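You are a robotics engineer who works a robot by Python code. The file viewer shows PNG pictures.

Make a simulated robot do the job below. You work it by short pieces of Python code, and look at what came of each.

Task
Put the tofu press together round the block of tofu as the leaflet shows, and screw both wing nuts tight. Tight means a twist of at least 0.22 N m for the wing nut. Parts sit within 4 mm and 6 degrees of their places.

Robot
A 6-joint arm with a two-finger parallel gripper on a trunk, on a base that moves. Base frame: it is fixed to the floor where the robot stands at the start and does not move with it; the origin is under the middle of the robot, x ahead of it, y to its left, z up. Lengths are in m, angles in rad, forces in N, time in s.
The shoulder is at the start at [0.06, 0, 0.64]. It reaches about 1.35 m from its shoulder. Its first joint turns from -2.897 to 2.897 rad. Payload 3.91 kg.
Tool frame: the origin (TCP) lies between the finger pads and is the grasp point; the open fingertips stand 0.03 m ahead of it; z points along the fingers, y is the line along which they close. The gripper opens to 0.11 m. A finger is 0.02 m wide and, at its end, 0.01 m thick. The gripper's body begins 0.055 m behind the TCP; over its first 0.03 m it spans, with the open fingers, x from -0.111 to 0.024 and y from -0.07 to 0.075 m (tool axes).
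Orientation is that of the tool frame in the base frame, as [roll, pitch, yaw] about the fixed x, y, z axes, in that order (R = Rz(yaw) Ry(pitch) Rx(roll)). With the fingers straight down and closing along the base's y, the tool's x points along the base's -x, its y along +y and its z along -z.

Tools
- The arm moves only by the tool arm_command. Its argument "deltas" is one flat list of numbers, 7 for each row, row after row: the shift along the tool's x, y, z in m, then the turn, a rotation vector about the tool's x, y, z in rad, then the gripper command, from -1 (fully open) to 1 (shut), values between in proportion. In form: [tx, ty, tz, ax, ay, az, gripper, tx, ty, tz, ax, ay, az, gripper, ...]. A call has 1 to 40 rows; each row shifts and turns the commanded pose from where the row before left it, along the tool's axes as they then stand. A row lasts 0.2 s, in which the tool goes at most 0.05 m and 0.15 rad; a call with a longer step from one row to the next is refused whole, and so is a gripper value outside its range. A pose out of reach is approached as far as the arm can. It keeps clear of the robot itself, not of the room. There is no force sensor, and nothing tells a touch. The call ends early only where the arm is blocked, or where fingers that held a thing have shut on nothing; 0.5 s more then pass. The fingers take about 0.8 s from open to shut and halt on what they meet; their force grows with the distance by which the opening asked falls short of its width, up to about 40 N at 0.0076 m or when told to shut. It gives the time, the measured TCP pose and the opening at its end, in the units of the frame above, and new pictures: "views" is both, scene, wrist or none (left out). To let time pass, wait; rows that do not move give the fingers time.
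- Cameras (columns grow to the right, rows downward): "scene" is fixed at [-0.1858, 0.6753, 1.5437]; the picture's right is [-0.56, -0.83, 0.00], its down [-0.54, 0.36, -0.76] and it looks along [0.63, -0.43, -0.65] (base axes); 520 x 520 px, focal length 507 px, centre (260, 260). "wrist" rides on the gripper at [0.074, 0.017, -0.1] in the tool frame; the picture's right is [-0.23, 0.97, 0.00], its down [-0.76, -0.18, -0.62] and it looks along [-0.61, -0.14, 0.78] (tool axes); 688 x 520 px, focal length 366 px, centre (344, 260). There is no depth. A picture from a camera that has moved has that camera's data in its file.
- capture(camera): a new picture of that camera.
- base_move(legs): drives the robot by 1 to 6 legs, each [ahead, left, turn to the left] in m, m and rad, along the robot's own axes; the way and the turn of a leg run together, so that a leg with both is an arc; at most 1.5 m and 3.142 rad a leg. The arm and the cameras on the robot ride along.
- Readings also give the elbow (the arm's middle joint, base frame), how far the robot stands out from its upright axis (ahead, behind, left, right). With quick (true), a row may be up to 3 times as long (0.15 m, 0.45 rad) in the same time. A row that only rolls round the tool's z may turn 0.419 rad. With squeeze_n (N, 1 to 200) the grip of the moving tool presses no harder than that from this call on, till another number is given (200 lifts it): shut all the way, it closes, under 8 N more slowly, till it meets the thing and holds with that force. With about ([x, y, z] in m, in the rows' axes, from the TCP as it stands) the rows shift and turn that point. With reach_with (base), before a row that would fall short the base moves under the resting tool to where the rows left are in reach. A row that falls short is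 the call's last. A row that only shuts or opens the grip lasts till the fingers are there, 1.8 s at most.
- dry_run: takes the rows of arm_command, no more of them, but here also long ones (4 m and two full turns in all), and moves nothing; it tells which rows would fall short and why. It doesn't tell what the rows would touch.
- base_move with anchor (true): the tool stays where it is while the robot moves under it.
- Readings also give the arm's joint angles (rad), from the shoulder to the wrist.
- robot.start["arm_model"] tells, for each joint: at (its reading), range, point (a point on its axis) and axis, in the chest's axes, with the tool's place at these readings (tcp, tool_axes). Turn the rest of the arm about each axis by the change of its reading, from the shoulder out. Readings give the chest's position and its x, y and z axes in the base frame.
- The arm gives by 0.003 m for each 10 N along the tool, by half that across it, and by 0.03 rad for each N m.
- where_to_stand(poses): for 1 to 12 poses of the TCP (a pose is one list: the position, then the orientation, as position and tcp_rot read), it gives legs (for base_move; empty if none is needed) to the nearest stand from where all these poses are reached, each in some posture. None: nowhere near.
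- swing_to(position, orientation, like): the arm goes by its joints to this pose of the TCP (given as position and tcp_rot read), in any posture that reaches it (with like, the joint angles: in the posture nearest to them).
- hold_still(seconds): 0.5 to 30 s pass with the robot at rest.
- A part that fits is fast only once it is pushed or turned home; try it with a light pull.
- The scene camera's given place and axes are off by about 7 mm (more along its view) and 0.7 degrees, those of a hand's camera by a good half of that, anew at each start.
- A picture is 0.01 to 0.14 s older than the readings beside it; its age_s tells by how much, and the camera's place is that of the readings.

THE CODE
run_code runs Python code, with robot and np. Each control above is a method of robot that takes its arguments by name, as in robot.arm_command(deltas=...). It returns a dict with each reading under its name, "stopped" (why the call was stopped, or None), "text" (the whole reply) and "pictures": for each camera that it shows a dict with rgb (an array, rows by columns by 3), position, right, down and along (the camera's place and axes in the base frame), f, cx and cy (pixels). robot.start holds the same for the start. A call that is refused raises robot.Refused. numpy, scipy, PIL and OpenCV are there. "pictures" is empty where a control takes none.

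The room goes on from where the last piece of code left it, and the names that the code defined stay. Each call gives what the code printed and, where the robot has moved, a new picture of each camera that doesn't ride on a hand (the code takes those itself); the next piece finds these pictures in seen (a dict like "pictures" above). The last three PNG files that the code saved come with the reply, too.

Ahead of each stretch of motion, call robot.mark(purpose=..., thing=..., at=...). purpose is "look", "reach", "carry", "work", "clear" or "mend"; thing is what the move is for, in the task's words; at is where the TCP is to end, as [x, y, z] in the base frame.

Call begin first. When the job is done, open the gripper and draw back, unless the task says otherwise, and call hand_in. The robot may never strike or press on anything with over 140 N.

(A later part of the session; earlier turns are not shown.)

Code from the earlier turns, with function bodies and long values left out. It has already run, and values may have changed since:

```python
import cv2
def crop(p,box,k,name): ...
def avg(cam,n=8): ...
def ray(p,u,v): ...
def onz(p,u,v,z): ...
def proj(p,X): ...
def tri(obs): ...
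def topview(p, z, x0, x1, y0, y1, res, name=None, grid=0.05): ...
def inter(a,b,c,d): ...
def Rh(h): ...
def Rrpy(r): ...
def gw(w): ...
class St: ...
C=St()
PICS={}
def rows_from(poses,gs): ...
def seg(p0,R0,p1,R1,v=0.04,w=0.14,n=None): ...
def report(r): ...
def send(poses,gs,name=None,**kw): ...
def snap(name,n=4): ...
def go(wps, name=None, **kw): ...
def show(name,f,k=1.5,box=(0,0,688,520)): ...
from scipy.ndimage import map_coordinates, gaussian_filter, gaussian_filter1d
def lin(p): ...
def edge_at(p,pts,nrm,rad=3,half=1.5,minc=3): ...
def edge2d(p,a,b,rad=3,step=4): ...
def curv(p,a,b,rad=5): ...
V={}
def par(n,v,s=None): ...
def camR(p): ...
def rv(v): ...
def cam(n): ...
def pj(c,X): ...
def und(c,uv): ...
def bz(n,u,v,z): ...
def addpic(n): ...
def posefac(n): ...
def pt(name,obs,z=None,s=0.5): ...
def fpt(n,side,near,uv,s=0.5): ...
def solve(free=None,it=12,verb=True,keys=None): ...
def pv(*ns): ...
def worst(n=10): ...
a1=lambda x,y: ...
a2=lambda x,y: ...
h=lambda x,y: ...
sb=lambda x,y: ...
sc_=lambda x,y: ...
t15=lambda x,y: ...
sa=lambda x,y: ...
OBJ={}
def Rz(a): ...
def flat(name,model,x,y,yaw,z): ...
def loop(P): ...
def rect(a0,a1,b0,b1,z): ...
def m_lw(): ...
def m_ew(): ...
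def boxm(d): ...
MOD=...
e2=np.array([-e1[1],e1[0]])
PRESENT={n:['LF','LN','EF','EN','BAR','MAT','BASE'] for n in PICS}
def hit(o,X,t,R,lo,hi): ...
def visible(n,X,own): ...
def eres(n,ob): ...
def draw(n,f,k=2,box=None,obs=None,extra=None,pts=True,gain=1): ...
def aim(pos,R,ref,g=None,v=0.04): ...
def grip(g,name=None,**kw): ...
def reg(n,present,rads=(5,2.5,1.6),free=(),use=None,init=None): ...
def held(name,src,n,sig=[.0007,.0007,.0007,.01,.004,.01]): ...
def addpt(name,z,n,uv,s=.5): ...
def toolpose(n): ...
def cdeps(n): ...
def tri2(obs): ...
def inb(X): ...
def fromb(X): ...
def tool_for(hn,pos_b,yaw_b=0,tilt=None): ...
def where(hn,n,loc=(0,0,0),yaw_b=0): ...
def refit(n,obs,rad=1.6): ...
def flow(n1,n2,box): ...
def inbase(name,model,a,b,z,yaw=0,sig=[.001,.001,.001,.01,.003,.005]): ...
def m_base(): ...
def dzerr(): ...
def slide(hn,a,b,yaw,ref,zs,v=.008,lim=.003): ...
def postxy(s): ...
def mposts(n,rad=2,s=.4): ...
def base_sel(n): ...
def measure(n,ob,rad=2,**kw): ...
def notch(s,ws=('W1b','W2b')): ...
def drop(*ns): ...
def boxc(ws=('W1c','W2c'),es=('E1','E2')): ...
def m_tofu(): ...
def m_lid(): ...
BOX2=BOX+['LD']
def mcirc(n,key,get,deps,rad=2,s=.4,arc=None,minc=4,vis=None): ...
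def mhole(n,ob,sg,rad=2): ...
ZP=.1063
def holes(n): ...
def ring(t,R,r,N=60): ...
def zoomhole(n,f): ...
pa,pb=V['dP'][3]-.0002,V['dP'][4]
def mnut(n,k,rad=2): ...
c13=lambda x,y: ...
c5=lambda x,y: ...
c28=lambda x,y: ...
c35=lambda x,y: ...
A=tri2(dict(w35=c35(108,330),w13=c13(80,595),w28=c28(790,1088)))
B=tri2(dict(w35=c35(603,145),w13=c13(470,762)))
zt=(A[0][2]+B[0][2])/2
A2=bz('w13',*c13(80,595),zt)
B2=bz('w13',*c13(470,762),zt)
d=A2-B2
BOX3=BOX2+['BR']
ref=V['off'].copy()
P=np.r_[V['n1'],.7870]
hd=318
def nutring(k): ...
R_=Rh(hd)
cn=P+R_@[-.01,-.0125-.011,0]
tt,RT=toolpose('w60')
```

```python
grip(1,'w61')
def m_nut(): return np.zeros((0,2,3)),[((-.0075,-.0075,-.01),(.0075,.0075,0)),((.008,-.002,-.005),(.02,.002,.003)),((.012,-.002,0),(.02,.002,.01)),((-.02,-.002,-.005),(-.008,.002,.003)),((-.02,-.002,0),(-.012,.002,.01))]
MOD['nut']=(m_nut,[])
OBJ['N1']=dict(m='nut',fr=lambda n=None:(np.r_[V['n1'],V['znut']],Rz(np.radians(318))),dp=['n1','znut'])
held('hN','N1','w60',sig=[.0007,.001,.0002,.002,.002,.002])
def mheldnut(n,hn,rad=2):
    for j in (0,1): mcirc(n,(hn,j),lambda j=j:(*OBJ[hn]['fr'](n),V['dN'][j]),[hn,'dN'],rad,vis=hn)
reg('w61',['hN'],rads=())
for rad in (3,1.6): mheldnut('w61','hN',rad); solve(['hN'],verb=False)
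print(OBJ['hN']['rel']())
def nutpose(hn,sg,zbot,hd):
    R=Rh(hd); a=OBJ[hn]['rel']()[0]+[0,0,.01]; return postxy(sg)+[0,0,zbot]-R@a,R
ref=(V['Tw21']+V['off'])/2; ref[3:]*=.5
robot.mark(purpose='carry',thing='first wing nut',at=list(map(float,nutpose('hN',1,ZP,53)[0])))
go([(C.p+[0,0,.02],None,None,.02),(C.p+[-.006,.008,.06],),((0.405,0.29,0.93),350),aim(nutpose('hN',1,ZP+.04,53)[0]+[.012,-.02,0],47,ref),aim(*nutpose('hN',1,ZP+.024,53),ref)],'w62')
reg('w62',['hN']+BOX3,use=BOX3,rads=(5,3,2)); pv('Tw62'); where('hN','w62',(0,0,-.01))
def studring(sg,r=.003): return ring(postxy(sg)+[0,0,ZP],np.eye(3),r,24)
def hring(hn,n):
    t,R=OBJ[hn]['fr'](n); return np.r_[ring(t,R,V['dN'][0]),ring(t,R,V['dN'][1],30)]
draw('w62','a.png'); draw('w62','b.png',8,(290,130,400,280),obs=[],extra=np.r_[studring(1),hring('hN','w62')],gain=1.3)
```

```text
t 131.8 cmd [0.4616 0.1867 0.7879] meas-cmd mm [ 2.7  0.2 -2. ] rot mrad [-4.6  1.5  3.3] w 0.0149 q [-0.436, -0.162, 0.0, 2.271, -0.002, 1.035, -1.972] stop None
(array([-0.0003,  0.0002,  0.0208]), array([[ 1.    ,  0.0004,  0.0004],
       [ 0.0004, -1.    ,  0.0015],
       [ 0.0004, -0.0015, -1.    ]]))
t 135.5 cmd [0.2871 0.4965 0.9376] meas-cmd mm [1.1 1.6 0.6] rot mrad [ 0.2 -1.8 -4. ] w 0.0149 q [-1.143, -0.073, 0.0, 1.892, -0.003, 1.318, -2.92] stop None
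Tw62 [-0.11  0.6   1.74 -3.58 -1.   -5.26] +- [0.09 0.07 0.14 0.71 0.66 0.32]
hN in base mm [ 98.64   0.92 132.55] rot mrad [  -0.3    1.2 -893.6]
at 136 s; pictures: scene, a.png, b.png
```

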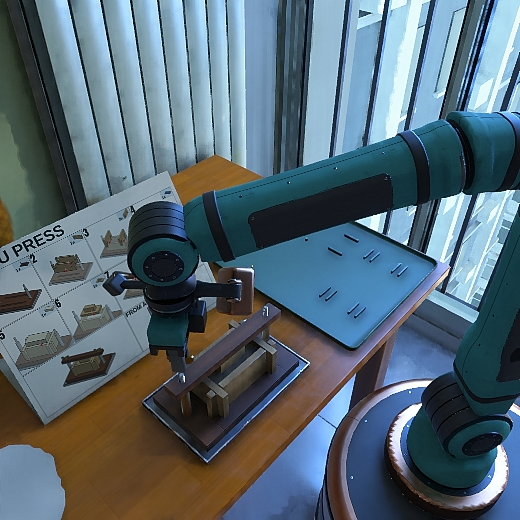

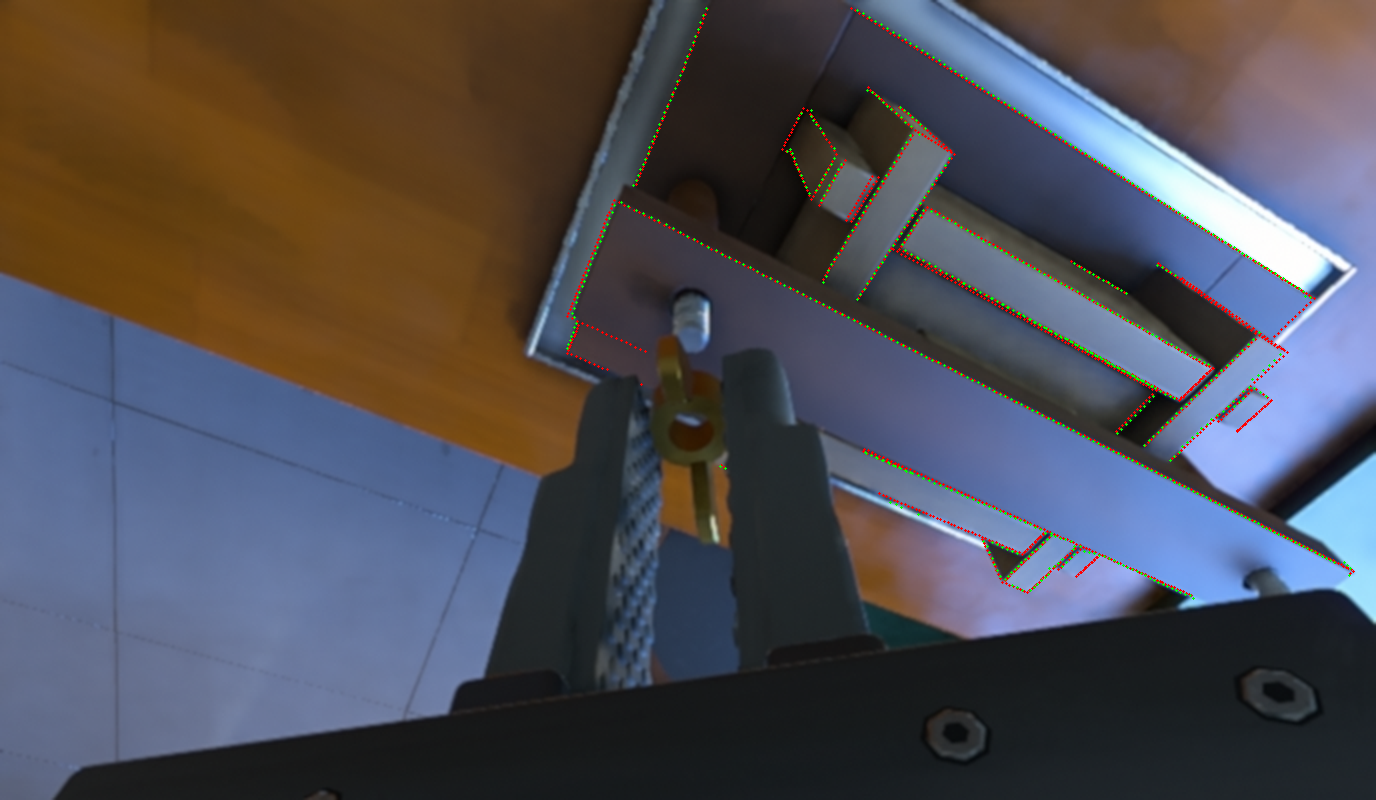

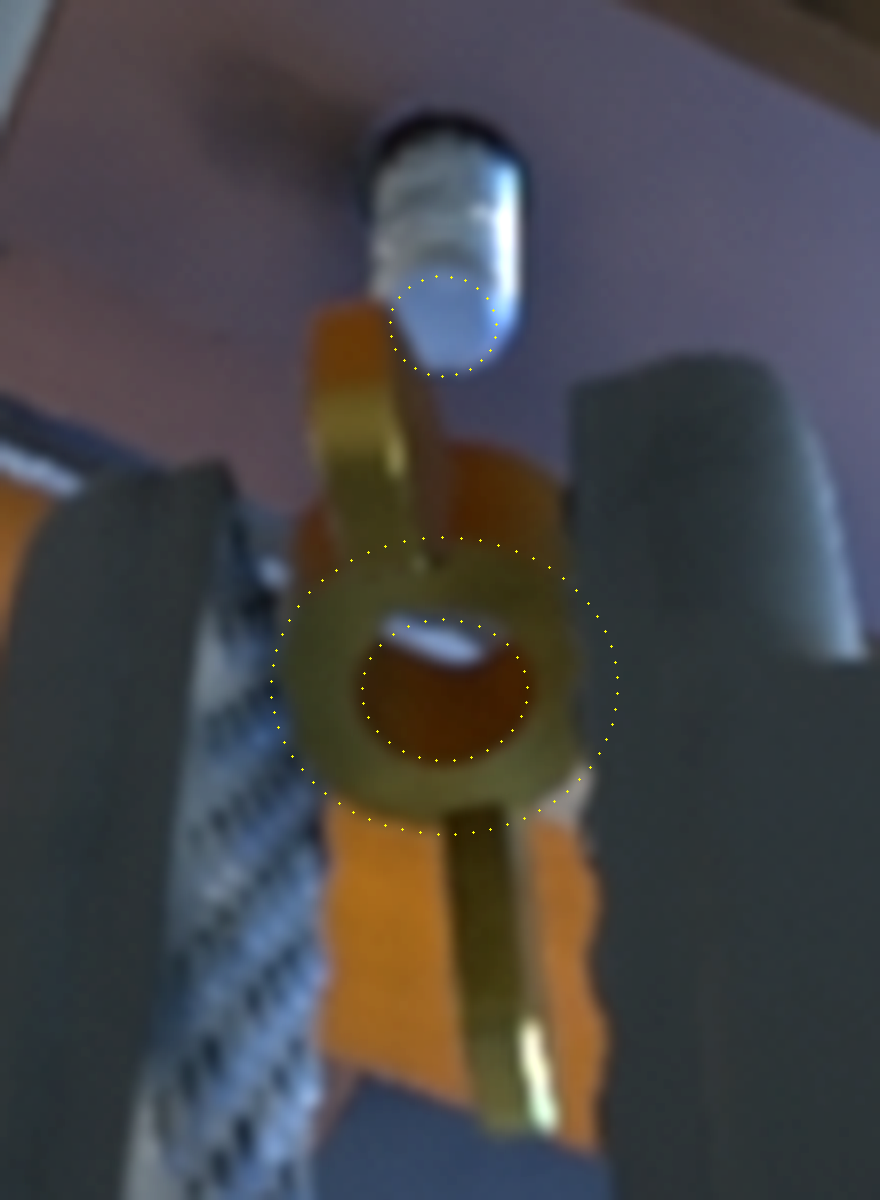

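```python
drop('w60'); addpt('P2','zP','w62',(290+444/8,130+322/8),.4); addpt('P1','zP','w58',h(742,266),.5); addpt('P1','zP','w50',h(730,204),.5)
solve(); pv('Tw62','BR','LD','dP'); where('hN','w62',(0,0,-.01))
for k in ('P1','P2'): print(inb(np.r_[V[k],V['zP']])*1e3)
def nuterr(hn,n,sg):
    t,R=OBJ[hn]['fr'](n); b=t+R@[0,0,-.01]-postxy(sg); tt,RT=toolpose(n)
    print('nut bottom rel. post (world xy, z) mm',np.round(b*1e3,2),'tool tilt mrad',np.round(RT[:2,2]*1e3,1),'T',np.round(V['T'+n]*1e3,1)); return b
ref=V['Tw62'].copy(); ref[2]=.0003; ref[5]=0
go([aim(*nutpose('hN',1,ZP+.008,53),ref,v=.012),aim(*nutpose('hN',1,ZP+.002,53),ref)],'w63')
reg('w63',['hN']+BOX3,use=BOX3,rads=(5,3,2),init=ref); nuterr('hN','w63',1)
draw('w63','b.png',8,(290,130,400,280),obs=[],extra=np.r_[ring(postxy(1)+[0,0,.091],np.eye(3),.004,30),hring('hN','w63')],gain=1.3)
```

```text
cost 4954.0 n 23011
Tw62 [-0.19  0.64  1.65 -3.11 -2.44 -4.52] +- [0.28 0.29 0.26 0.93 0.94 0.57]
BR [ 0.71 -0.41 91.18  2.41 -2.46 -7.68] +- [0.08 0.09 0.24 2.86 2.04 0.85]
LD [-1.24  1.03 49.68 11.37  9.17 -3.04] +- [0.12 0.08 0.15 3.33 1.73 1.62]
dP [99.79  7.83  4.   -0.42 -0.2 ] +- [0.08 0.02 0.02 0.06 0.04]
hN in base mm [ 98.59   1.18 132.62] rot mrad [  -1.7    0.4 -892.7]
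[-100.2787   -0.3285  106.2456]
[ 99.3582  -0.1555 106.2456]
t 136.7 cmd [0.2883 0.4975 0.9146] meas-cmd mm [ 2.6  1.  -2.4] rot mrad [-1.7 -5.5 -1. ] w 0.0149 q [-1.14, -0.061, 0.0, 1.927, -0.002, 1.271, -2.925] stop None
nut bottom rel. post (world xy, z) mm [  2.07   0.44 107.44] tool tilt mrad [1.8 1.3] T [ 1.8  1.  -0.6 -1.8 -4.3 -3. ]
at 137 s; pictures: scene, b.png
```

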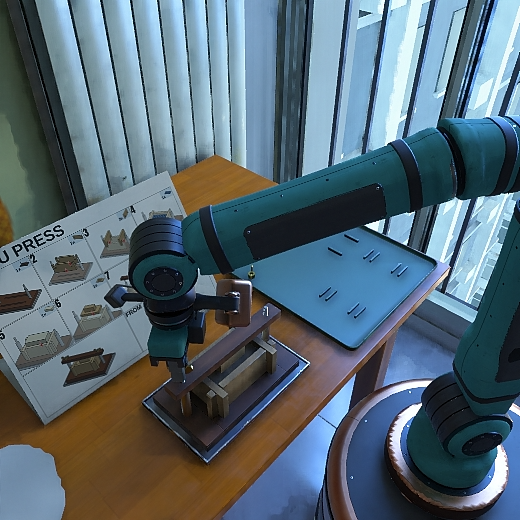

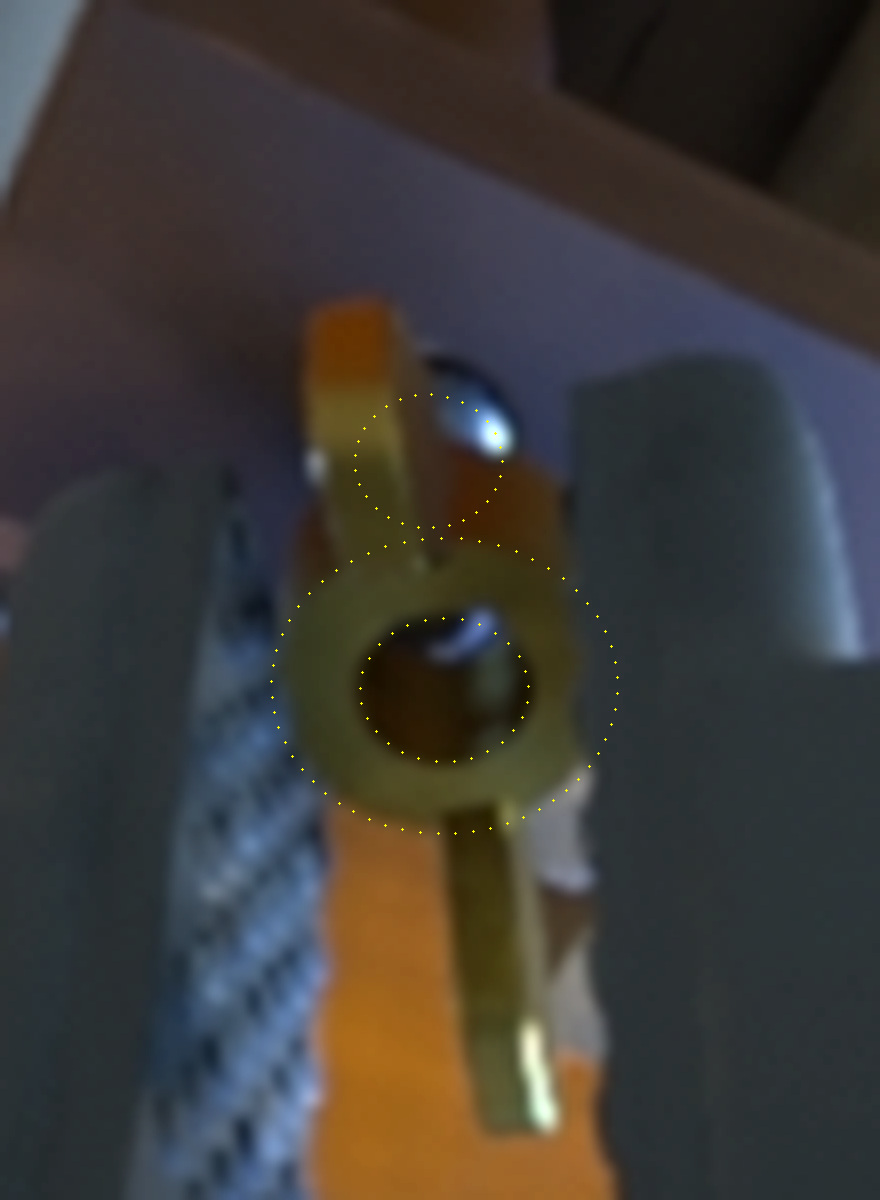

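```python
def trim(hn,n,sg,name,dz=0,gain=1):
    b=nuterr(hn,n,sg); send([(C.p+[-b[0]*gain,-b[1]*gain,dz],C.R)],[1],name)
    reg(name,[hn]+BOX3,use=BOX3,rads=(5,3,2),init=V['T'+n].copy()); return nuterr(hn,name,sg)
b=trim('hN','w63',1,'w64')
draw('w64','b.png',8,(290,130,400,280),obs=[],extra=np.r_[ring(postxy(1)+[0,0,.091],np.eye(3),.004,30),hring('hN','w64')],gain=1.3)
```

```text
nut bottom rel. post (world xy, z) mm [  2.07   0.44 107.44] tool tilt mrad [1.8 1.3] T [ 1.8  1.  -0.6 -1.8 -4.3 -3. ]
t 137.2 cmd [0.2863 0.4971 0.9146] meas-cmd mm [ 2.9  1.9 -2.5] rot mrad [-1.5 -6.9 -4. ] w 0.0149 q [-1.143, -0.063, 0.0, 1.93, -0.002, 1.269, -2.92] stop None
nut bottom rel. post (world xy, z) mm [ -0.28  -0.2  107.01] tool tilt mrad [2.6 1.9] T [ 1.5  0.8 -1.  -1.2 -5.  -3.1]
at 137 s; pictures: scene, b.png
```

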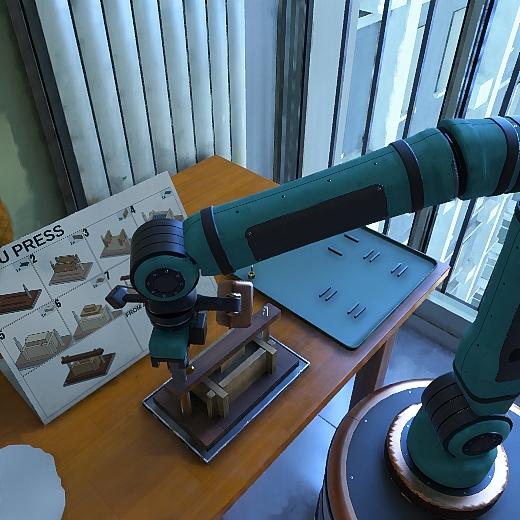

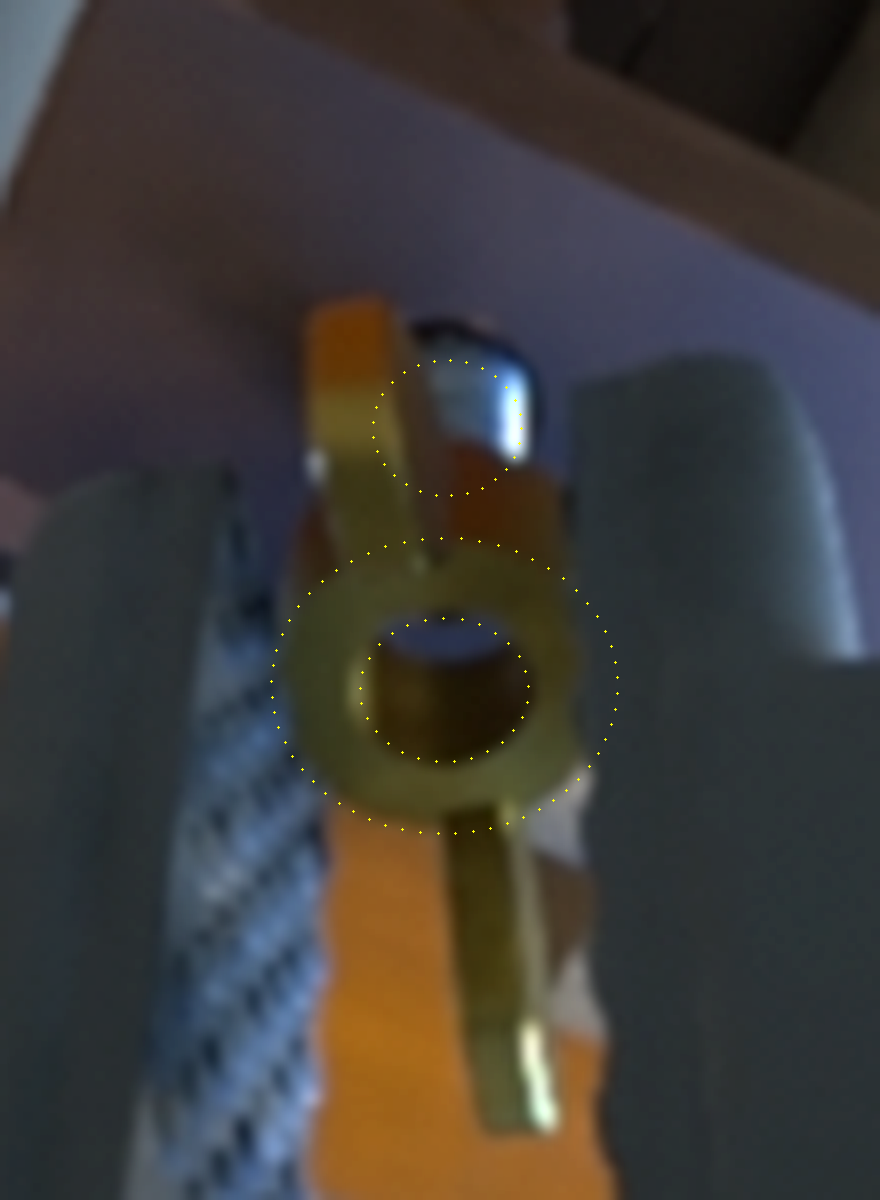

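```python
def look(name,hn,sg,init=None):
    reg(name,[hn]+BOX3,use=BOX3,rads=(6,4,2.5,2),init=init); return nuterr(hn,name,sg)
def nutpic(n,hn,sg,f='b.png'): draw(n,f,7,(280,130,410,280),obs=[],extra=np.r_[ring(postxy(sg)+[0,0,.091],np.eye(3),.004,20),hring(hn,n)],gain=1.3)
go([(C.p+[0.0001,0.0001,-.004],None,None,.002)],'w65'); look('w65','hN',1,V['Tw64'].copy()); nutpic('w65','hN',1)
```

```text
t 138.1 cmd [0.2864 0.4972 0.9106] meas-cmd mm [ 3.   2.5 -1.6] rot mrad [-1.1 -4.7 -1. ] w 0.0149 q [-1.141, -0.061, 0.0, 1.934, -0.002, 1.264, -2.922] stop None
nut bottom rel. post (world xy, z) mm [  0.29  -0.07 104.02] tool tilt mrad [1.9 1.8] T [ 2.   0.9  0.  -1.3 -4.4 -2.8]
at 138 s; pictures: scene, b.png
```

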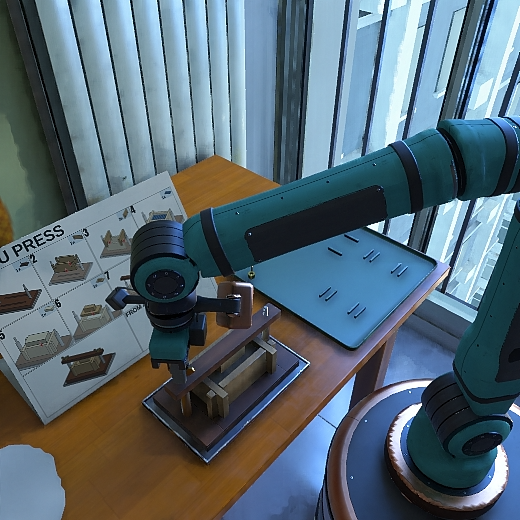

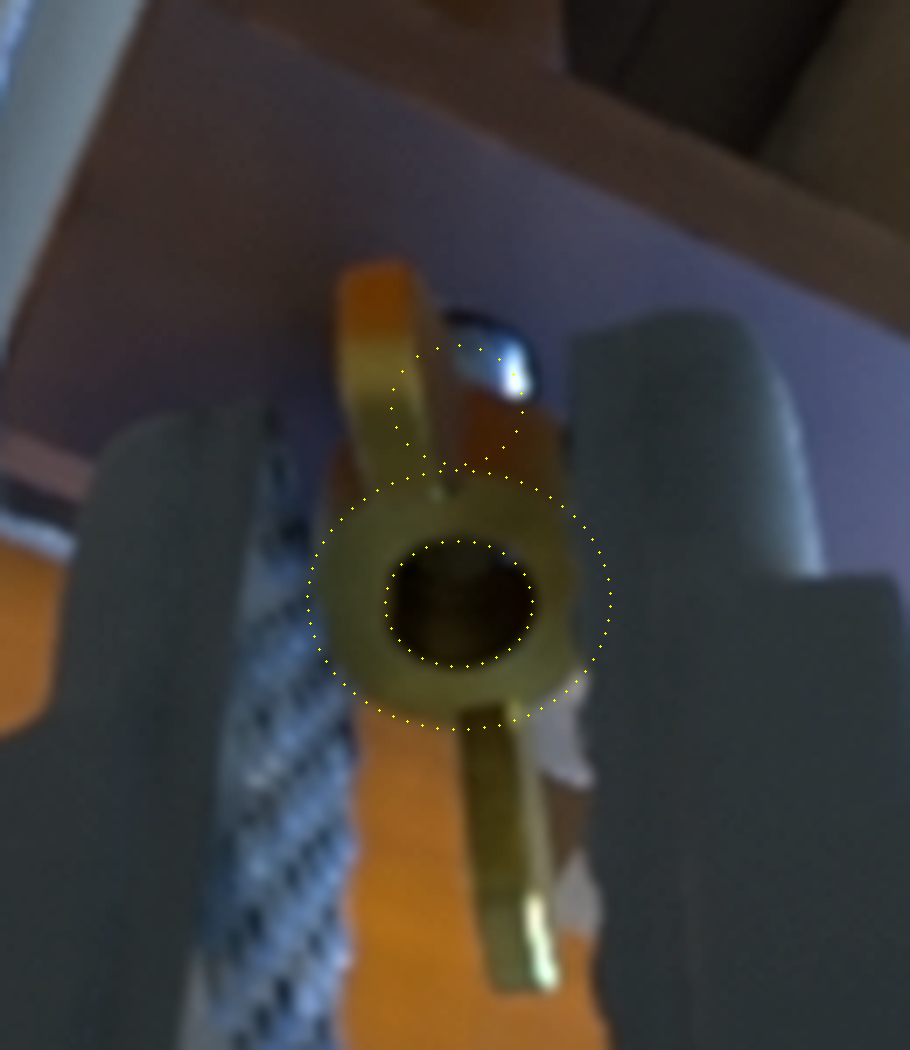

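```python
robot.mark(purpose='work',thing='first wing nut',at=list(map(float,nutpose('hN',1,.091,53)[0])))
go([(C.p+[0,0,-.002],None,None,.002)],'w66'); look('w66','hN',1,V['Tw65'].copy()); print(flow('w65','w66',(325,190,360,275)))
```

```text
t 139.0 cmd [0.2864 0.4972 0.9086] meas-cmd mm [ 2.1  1.  -1.7] rot mrad [-1.1 -4.7 -1. ] w 0.0149 q [-1.143, -0.061, 0.0, 1.937, -0.002, 1.258, -2.922] stop None
nut bottom rel. post (world xy, z) mm [ -0.35  -0.06 101.39] tool tilt mrad [2. 2.] T [ 1.4  0.9 -0.6 -1.1 -4.5 -2.9]
[0.11 0.35]
at 139 s; pictures: scene
```

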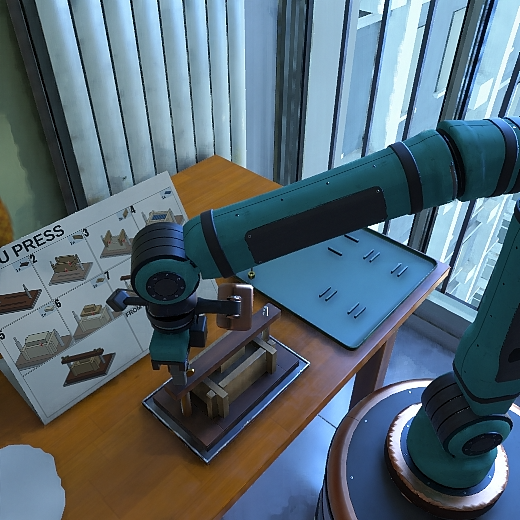

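```python
k=66; zprev=.10139
for i in range(4):
    k+=1; go([(C.p+[0,0,-.003],None,None,.003)],f'w{k}'); b=look(f'w{k}','hN',1,V[f'Tw{k-1}'].copy())
    if V[f'Tw{k}'][2]>.0008: break
print(k,flow('w65',f'w{k}',(325,190,360,275))); nutpic(f'w{k}','hN',1)
```

```text
t 139.6 cmd [0.2864 0.4972 0.9056] meas-cmd mm [ 2.3  2.1 -0.8] rot mrad [-1.1 -4.7 -1. ] w 0.0149 q [-1.141, -0.059, 0.0, 1.943, -0.002, 1.253, -2.922] stop None
nut bottom rel. post (world xy, z) mm [ 0.09  0.04 98.19] tool tilt mrad [1.4 2.2] T [ 1.8  0.9 -0.8 -0.9 -3.9 -3. ]
t 140.2 cmd [0.2864 0.4972 0.9026] meas-cmd mm [ 2.4  1.7 -1.8] rot mrad [ 0.2 -3.  -1. ] w 0.0149 q [-1.141, -0.059, 0.0, 1.946, 0.0, 1.248, -2.922] stop None
nut bottom rel. post (world xy, z) mm [ 0.18  0.41 95.78] tool tilt mrad [0.6 2.6] T [ 2.   1.3 -0.2 -0.5 -3.  -2.7]
t 140.6 cmd [0.2864 0.4972 0.8996] meas-cmd mm [2.5 1.7 1.2] rot mrad [ 0.2 -3.  -1. ] w 0.0149 q [-1.141, -0.058, 0.0, 1.946, 0.0, 1.248, -2.923] stop None
nut bottom rel. post (world xy, z) mm [ 0.17  0.41 95.77] tool tilt mrad [-0.1  1.8] T [ 2.   1.3  2.8 -1.3 -2.3 -2.3]
69 [0.21 0.21]
at 141 s; pictures: scene, b.png
```

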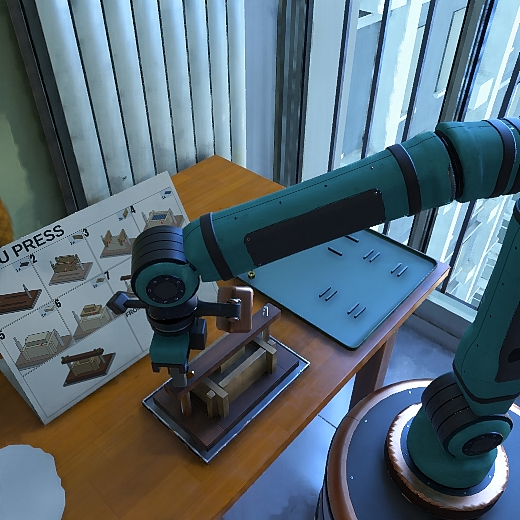

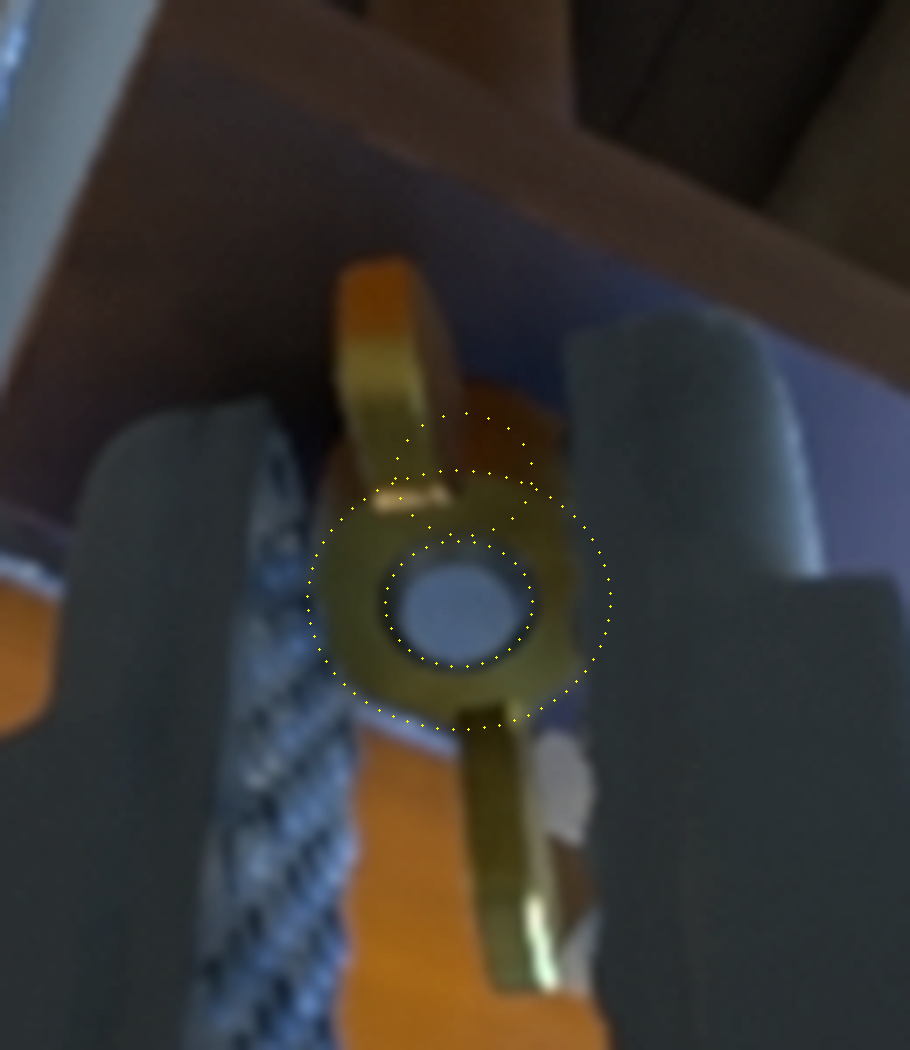

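```python
def turn(deg,dz=0,g=None,name=None,ax=(0,0,0),step=.4,shift=(0,0),**kw):
    a=np.radians(deg); n=int(np.ceil(abs(a)/step)); ax=np.array(ax,float); c=C.p+C.R@ax; poses=[]
    for i in range(1,n+1):
        R=C.R@rv(np.array([0,0,a*i/n])); poses.append((c-R@ax+np.r_[shift,dz]*i/n,R))
    return send(poses,[C.g if g is None else g]*n,name,**kw)
ax=OBJ['hN']['rel']()[0]
turn(165,0,1,'w70',ax,step=.35); look('w70','hN',1); print(flow('w69','w70',(325,190,360,275))); draw('w70','a.png'); nutpic('w70','hN',1)
```

```text
t 142.9 cmd [0.2863 0.4964 0.8996] meas-cmd mm [2.6 1.3 1.4] rot mrad [-3.1  0.3  6.8] w 0.0149 q [-1.141, -0.056, 0.0, 1.946, 0.0, 1.253, -0.051] stop None
nut bottom rel. post (world xy, z) mm [ 0.2   0.09 95.41] tool tilt mrad [-7.6 -2.5] T [ 2.2  1.2  2.4 -5.6  5.2  5.4]
[  6.84 -23.9 ]
at 143 s; pictures: scene, a.png, b.png
```

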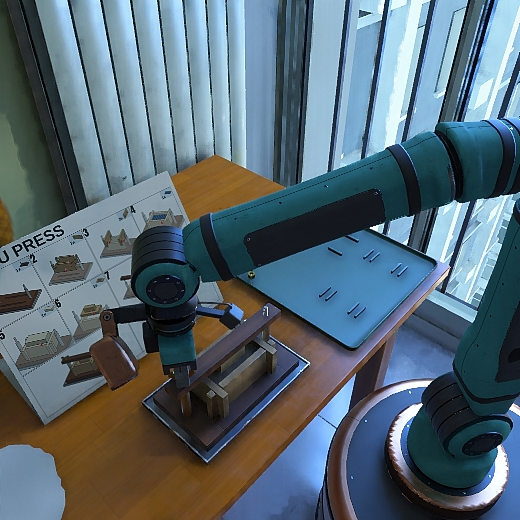

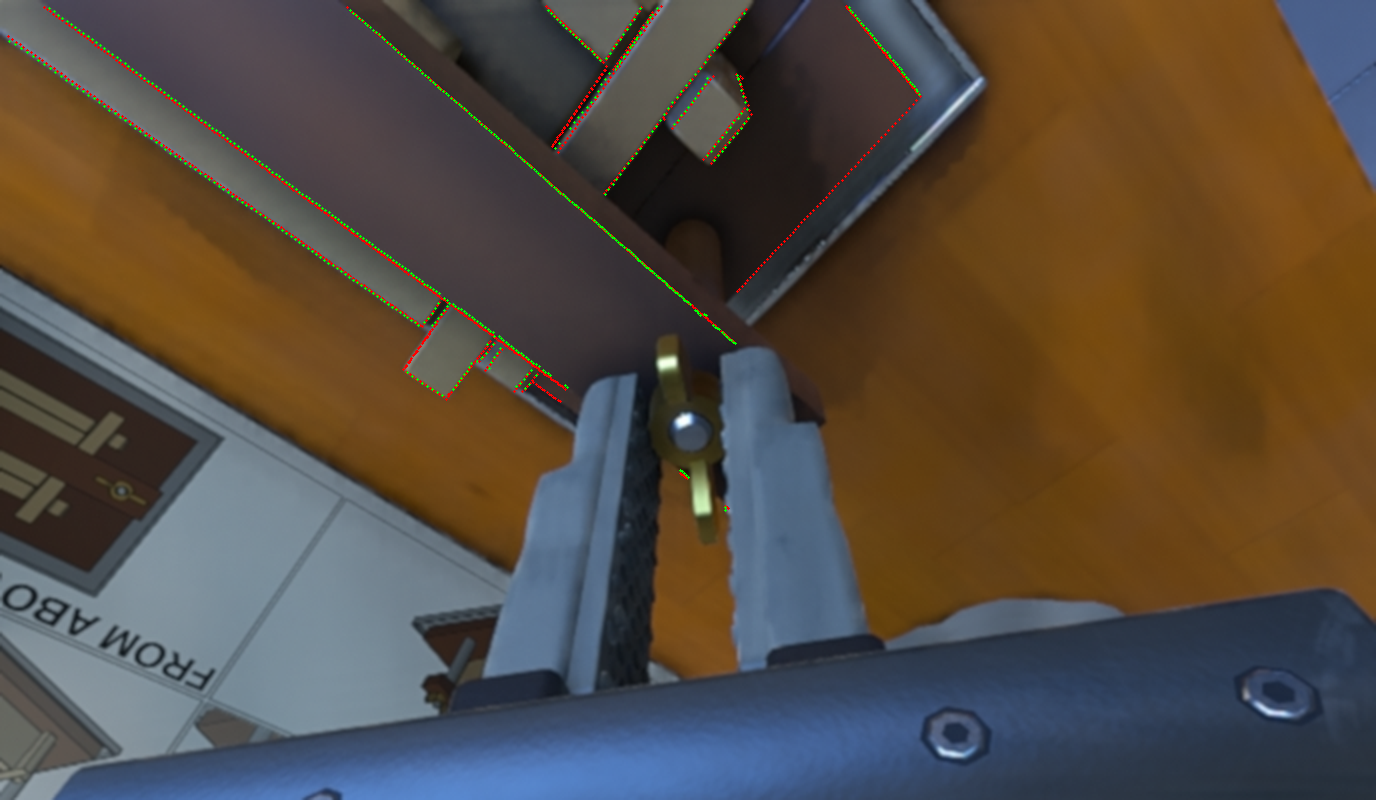

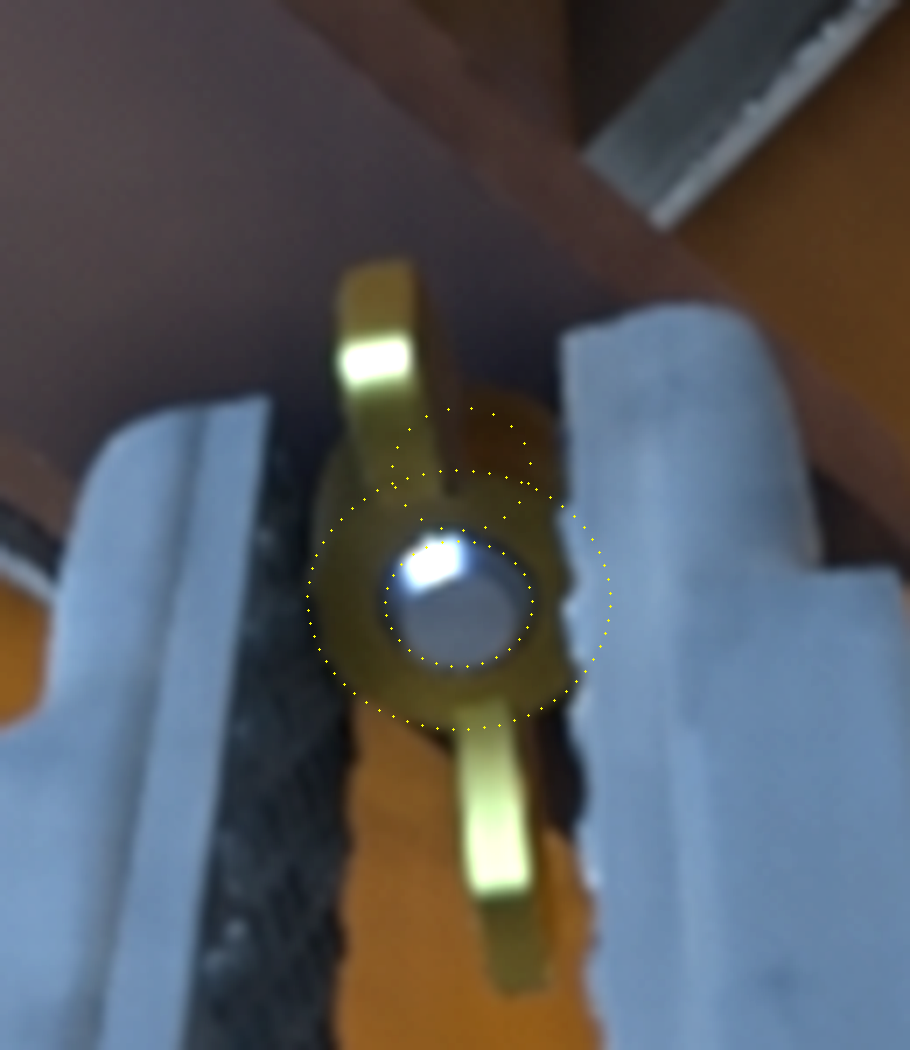

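```python
def q7(): return C.r['joint angles'][6]
turn(np.degrees(2.97-q7()),0,1,'w71',ax); look('w71','hN',1); nutpic('w71','hN',1,'a.png')
go([(C.p+[0,0,.0045],)],'w72'); look('w72','hN',1,V['Tw71']-[0,0,.003,0,0,0]); nutpic('w72','hN',1)
```

```text
t 145.1 cmd [0.2862 0.4972 0.8996] meas-cmd mm [ 2.9  1.1 -0.2] rot mrad [ 0.8 -7.2  3.6] w 0.0149 q [-1.143, -0.058, 0.0, 1.946, -0.003, 1.246, 2.972] stop None
nut bottom rel. post (world xy, z) mm [ 0.05  0.43 94.71] tool tilt mrad [3.7 4.2] T [ 1.7  1.3  1.7  1.1 -6.2  4.9]
t 145.6 cmd [0.2862 0.4972 0.9041] meas-cmd mm [ 2.8  1.2 -4.7] rot mrad [-1.1 -6.7  3.6] w 0.0149 q [-1.145, -0.058, 0.0, 1.946, -0.005, 1.248, 2.978] stop None
nut bottom rel. post (world xy, z) mm [ 0.04  0.45 94.87] tool tilt mrad [3.5 2.8] T [ 1.7  1.3 -2.6 -0.3 -5.9  2.7]
at 146 s; pictures: scene, a.png, b.png
```

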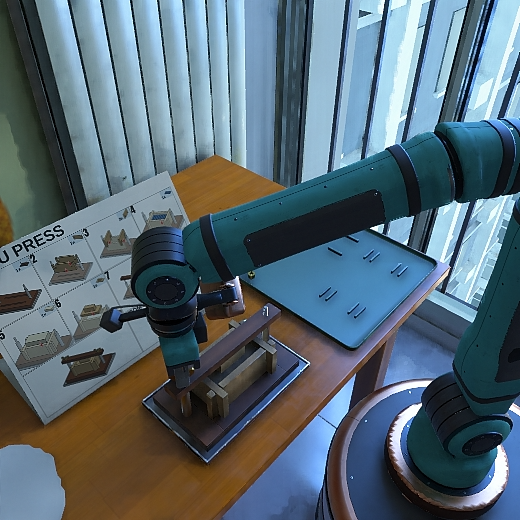

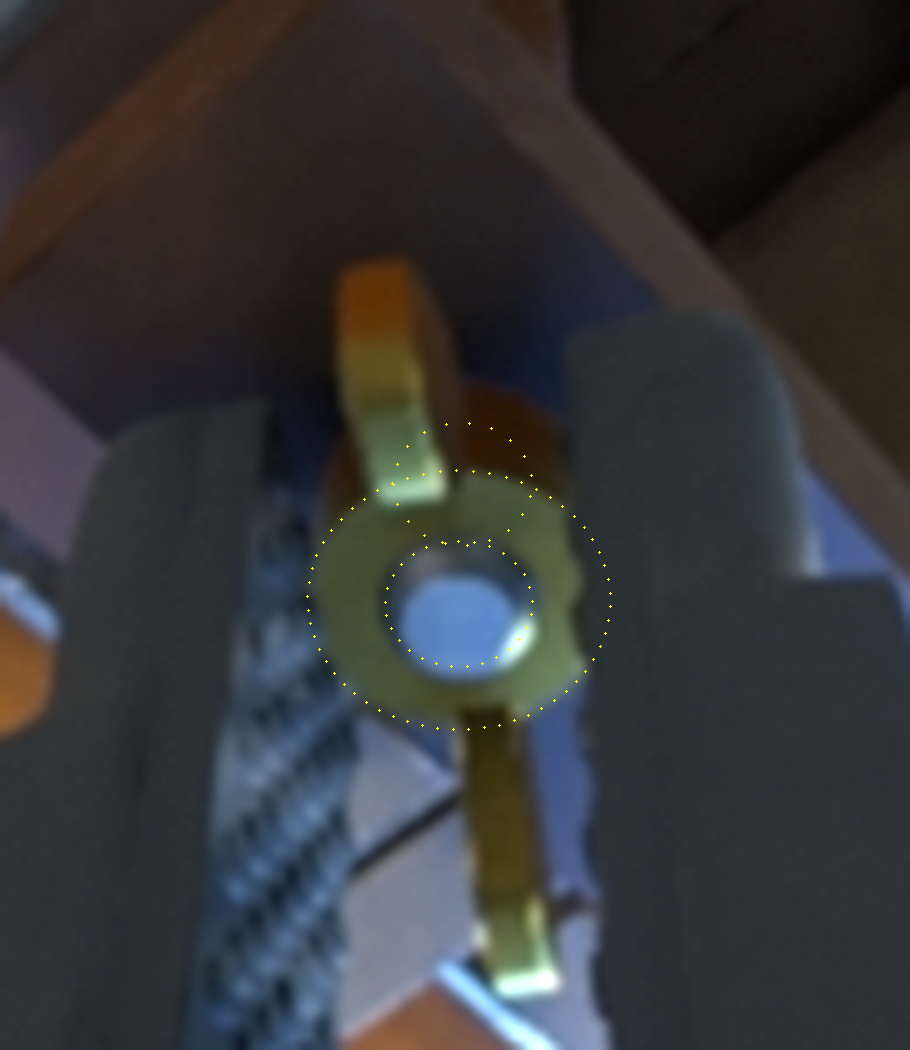

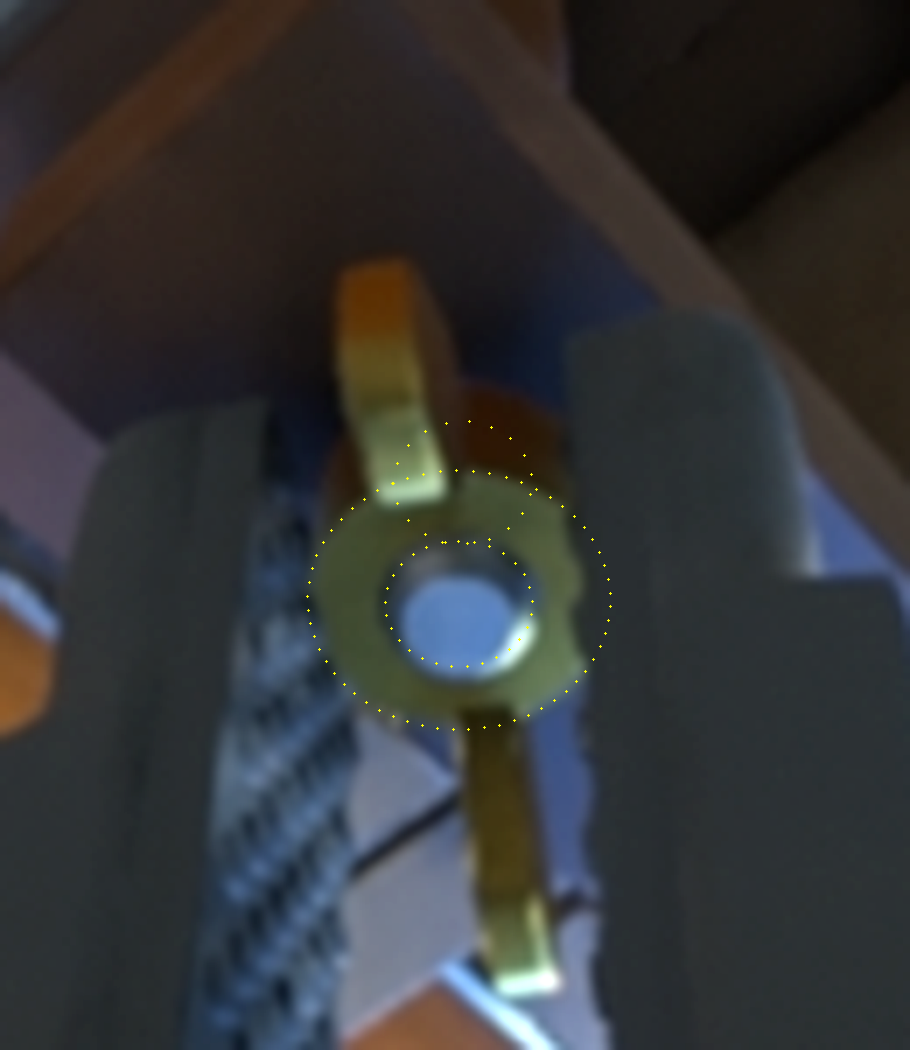

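```python
TOT=338.; PITCH=.00125
def regrip(B,dz=0,name=None):
    send([(C.p+[0,0,dz],C.R)],[gw(.052)]) if dz==0 else send([(C.p+[0,0,dz],C.R)]*2,[gw(.052)]*2)
    assert C.r['gripper_width']>.048
    turn(-B,0,None,None,ax,step=.415); grip(1,name)
def stroke(deg,name,dz=0):
    global TOT
    turn(deg,dz-PITCH*deg/360,1,name,ax,step=.415); TOT+=deg; print('total',TOT)
regrip(340,-.002,'w73'); look('w73','hN',1); nutpic('w73','hN',1,'a.png')
if abs(C.r['gripper_width']-.0149)<.001:
    stroke(340,'w74',-.0005); look('w74','hN',1); nutpic('w74','hN',1)
```

```text
t 146.3 cmd [0.2862 0.4972 0.9021] meas-cmd mm [ 2.5  0.6 -2.9] rot mrad [-2.1 -6.4 -4.4] w 0.0516 q [-1.143, -0.058, 0.0, 1.948, -0.005, 1.248, 2.986] stop None
t 150.1 cmd [0.2863 0.4972 0.9021] meas-cmd mm [ 2.9  0.6 -3.1] rot mrad [ 0.6 -0.6  0.7] w 0.0516 q [-1.141, -0.058, 0.0, 1.948, 0.002, 1.25, -2.962] stop None
t 151.3 cmd [0.2863 0.4972 0.9021] meas-cmd mm [ 3.7  2.1 -2.6] rot mrad [-1.   0.5  0.7] w 0.0139 q [-1.141, -0.056, 0.0, 1.946, 0.002, 1.25, -2.962] stop None
nut bottom rel. post (world xy, z) mm [-0.05 -0.05 94.03] tool tilt mrad [-5.   0.7] T [ 1.9  0.9 -1.5 -2.4  2.5  1.4]
at 151 s; pictures: scene, a.png
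```

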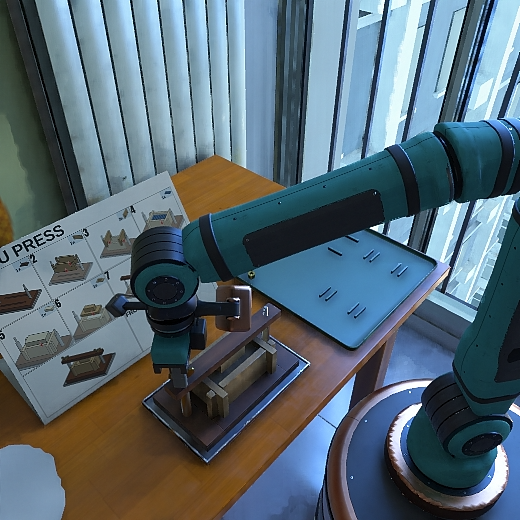

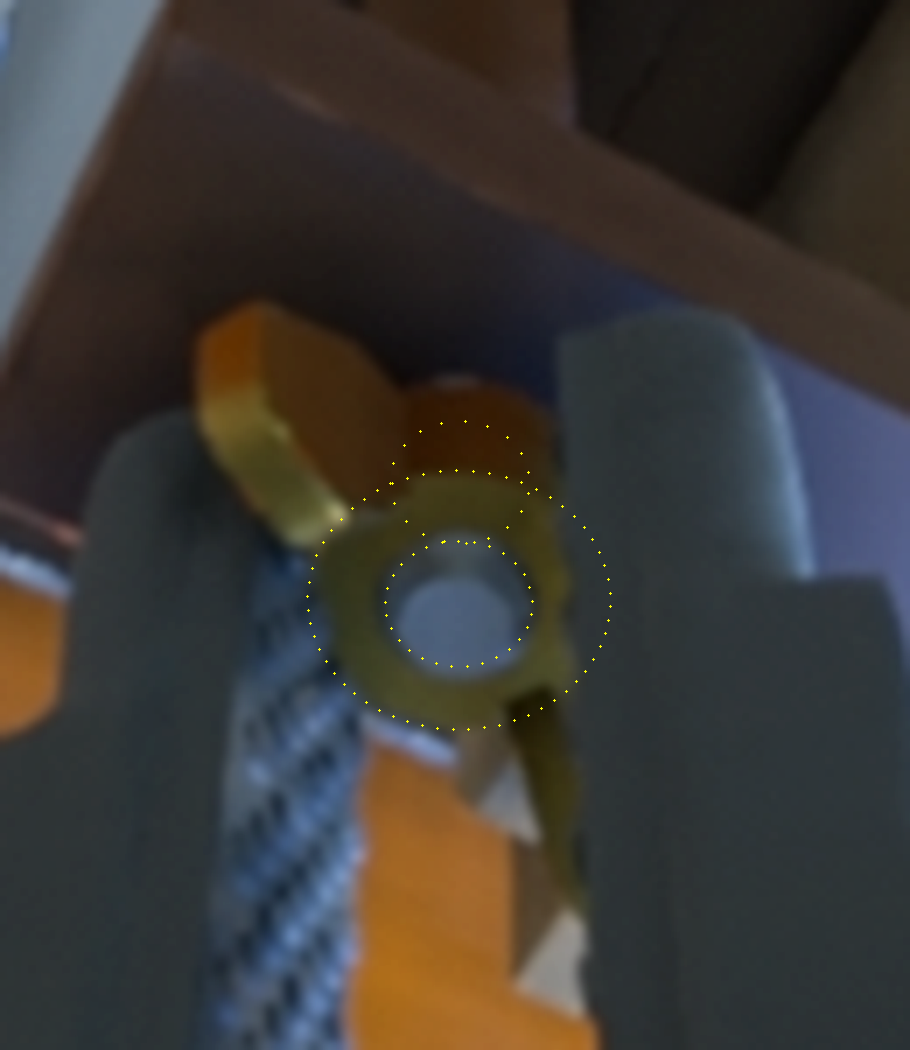

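```python
WING=np.array([(7,-7),(11,-6),(19.5,3),(18.5,9.5),(13,9.5),(7,0)])*1e-3
def wingangle(n,hn='hN',dz=0):
    im=PICS[n]['rgb'].astype(np.float32); box=(290,150,400,215); k=4
    sub=cv2.resize(im[box[1]:box[3],box[0]:box[2]],None,fx=k,fy=k,interpolation=cv2.INTER_CUBIC)
    br=np.clip((((sub[...,0]+sub[...,1])/2-sub[...,2])/(sub.mean(2)+8)-.25)*4,-1,1)
    addpic(n); tt,RT=toolpose(n); c=cam(n); a=OBJ[hn]['rel']()[0]; best=[]
    phis=np.arange(-45,45.1,.5)
    for ph in phis:
        R=Rz(np.radians(ph)); P=np.array([a+R@[r,s*.0017,-z] for r,z in WING for s in (-1,1)]); uv=(pj(c,tt+P@RT.T)-box[:2])*k
        m=np.zeros(br.shape,np.uint8); cv2.fillConvexPoly(m,cv2.convexHull((uv*16).astype(np.int32)),255,cv2.LINE_AA,4); best.append((br*m).sum()/m.sum()*1.0+ (br*m).sum()/255/2e4)
    return phis[int(np.argmax(gaussian_filter1d(np.array(best),2)))]
print([wingangle(n) for n in ['w62','w69','w70','w71','w73']])
stroke(340,'w74',0); look('w74','hN',1); print(wingangle('w74')); nutpic('w74','hN',1,'a.png')
if abs(wingangle('w74')-wingangle('w73'))<4:
    regrip(222,0,'w75'); print(wingangle('w75'))
    stroke(222,'w76'); look('w76','hN',1); print(wingangle('w76')); nutpic('w76','hN',1)
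```

```text
[np.float64(1.5), np.float64(0.0), np.float64(2.5), np.float64(2.0), np.float64(-18.0)]
t 155.1 cmd [0.2862 0.4972 0.9009] meas-cmd mm [ 1.9  1.6 -2.3] rot mrad [ 2.  -6.5 -4.4] w 0.0138 q [-1.143, -0.059, 0.0, 1.951, -0.002, 1.241, 2.981] stop None
total 678.0
nut bottom rel. post (world xy, z) mm [-0.13 -0.01 93.03] tool tilt mrad [2.5 6. ] T [ 1.6  0.8 -1.3  2.9 -4.9 -4. ]
-13.0
at 155 s; pictures: scene, a.png
```

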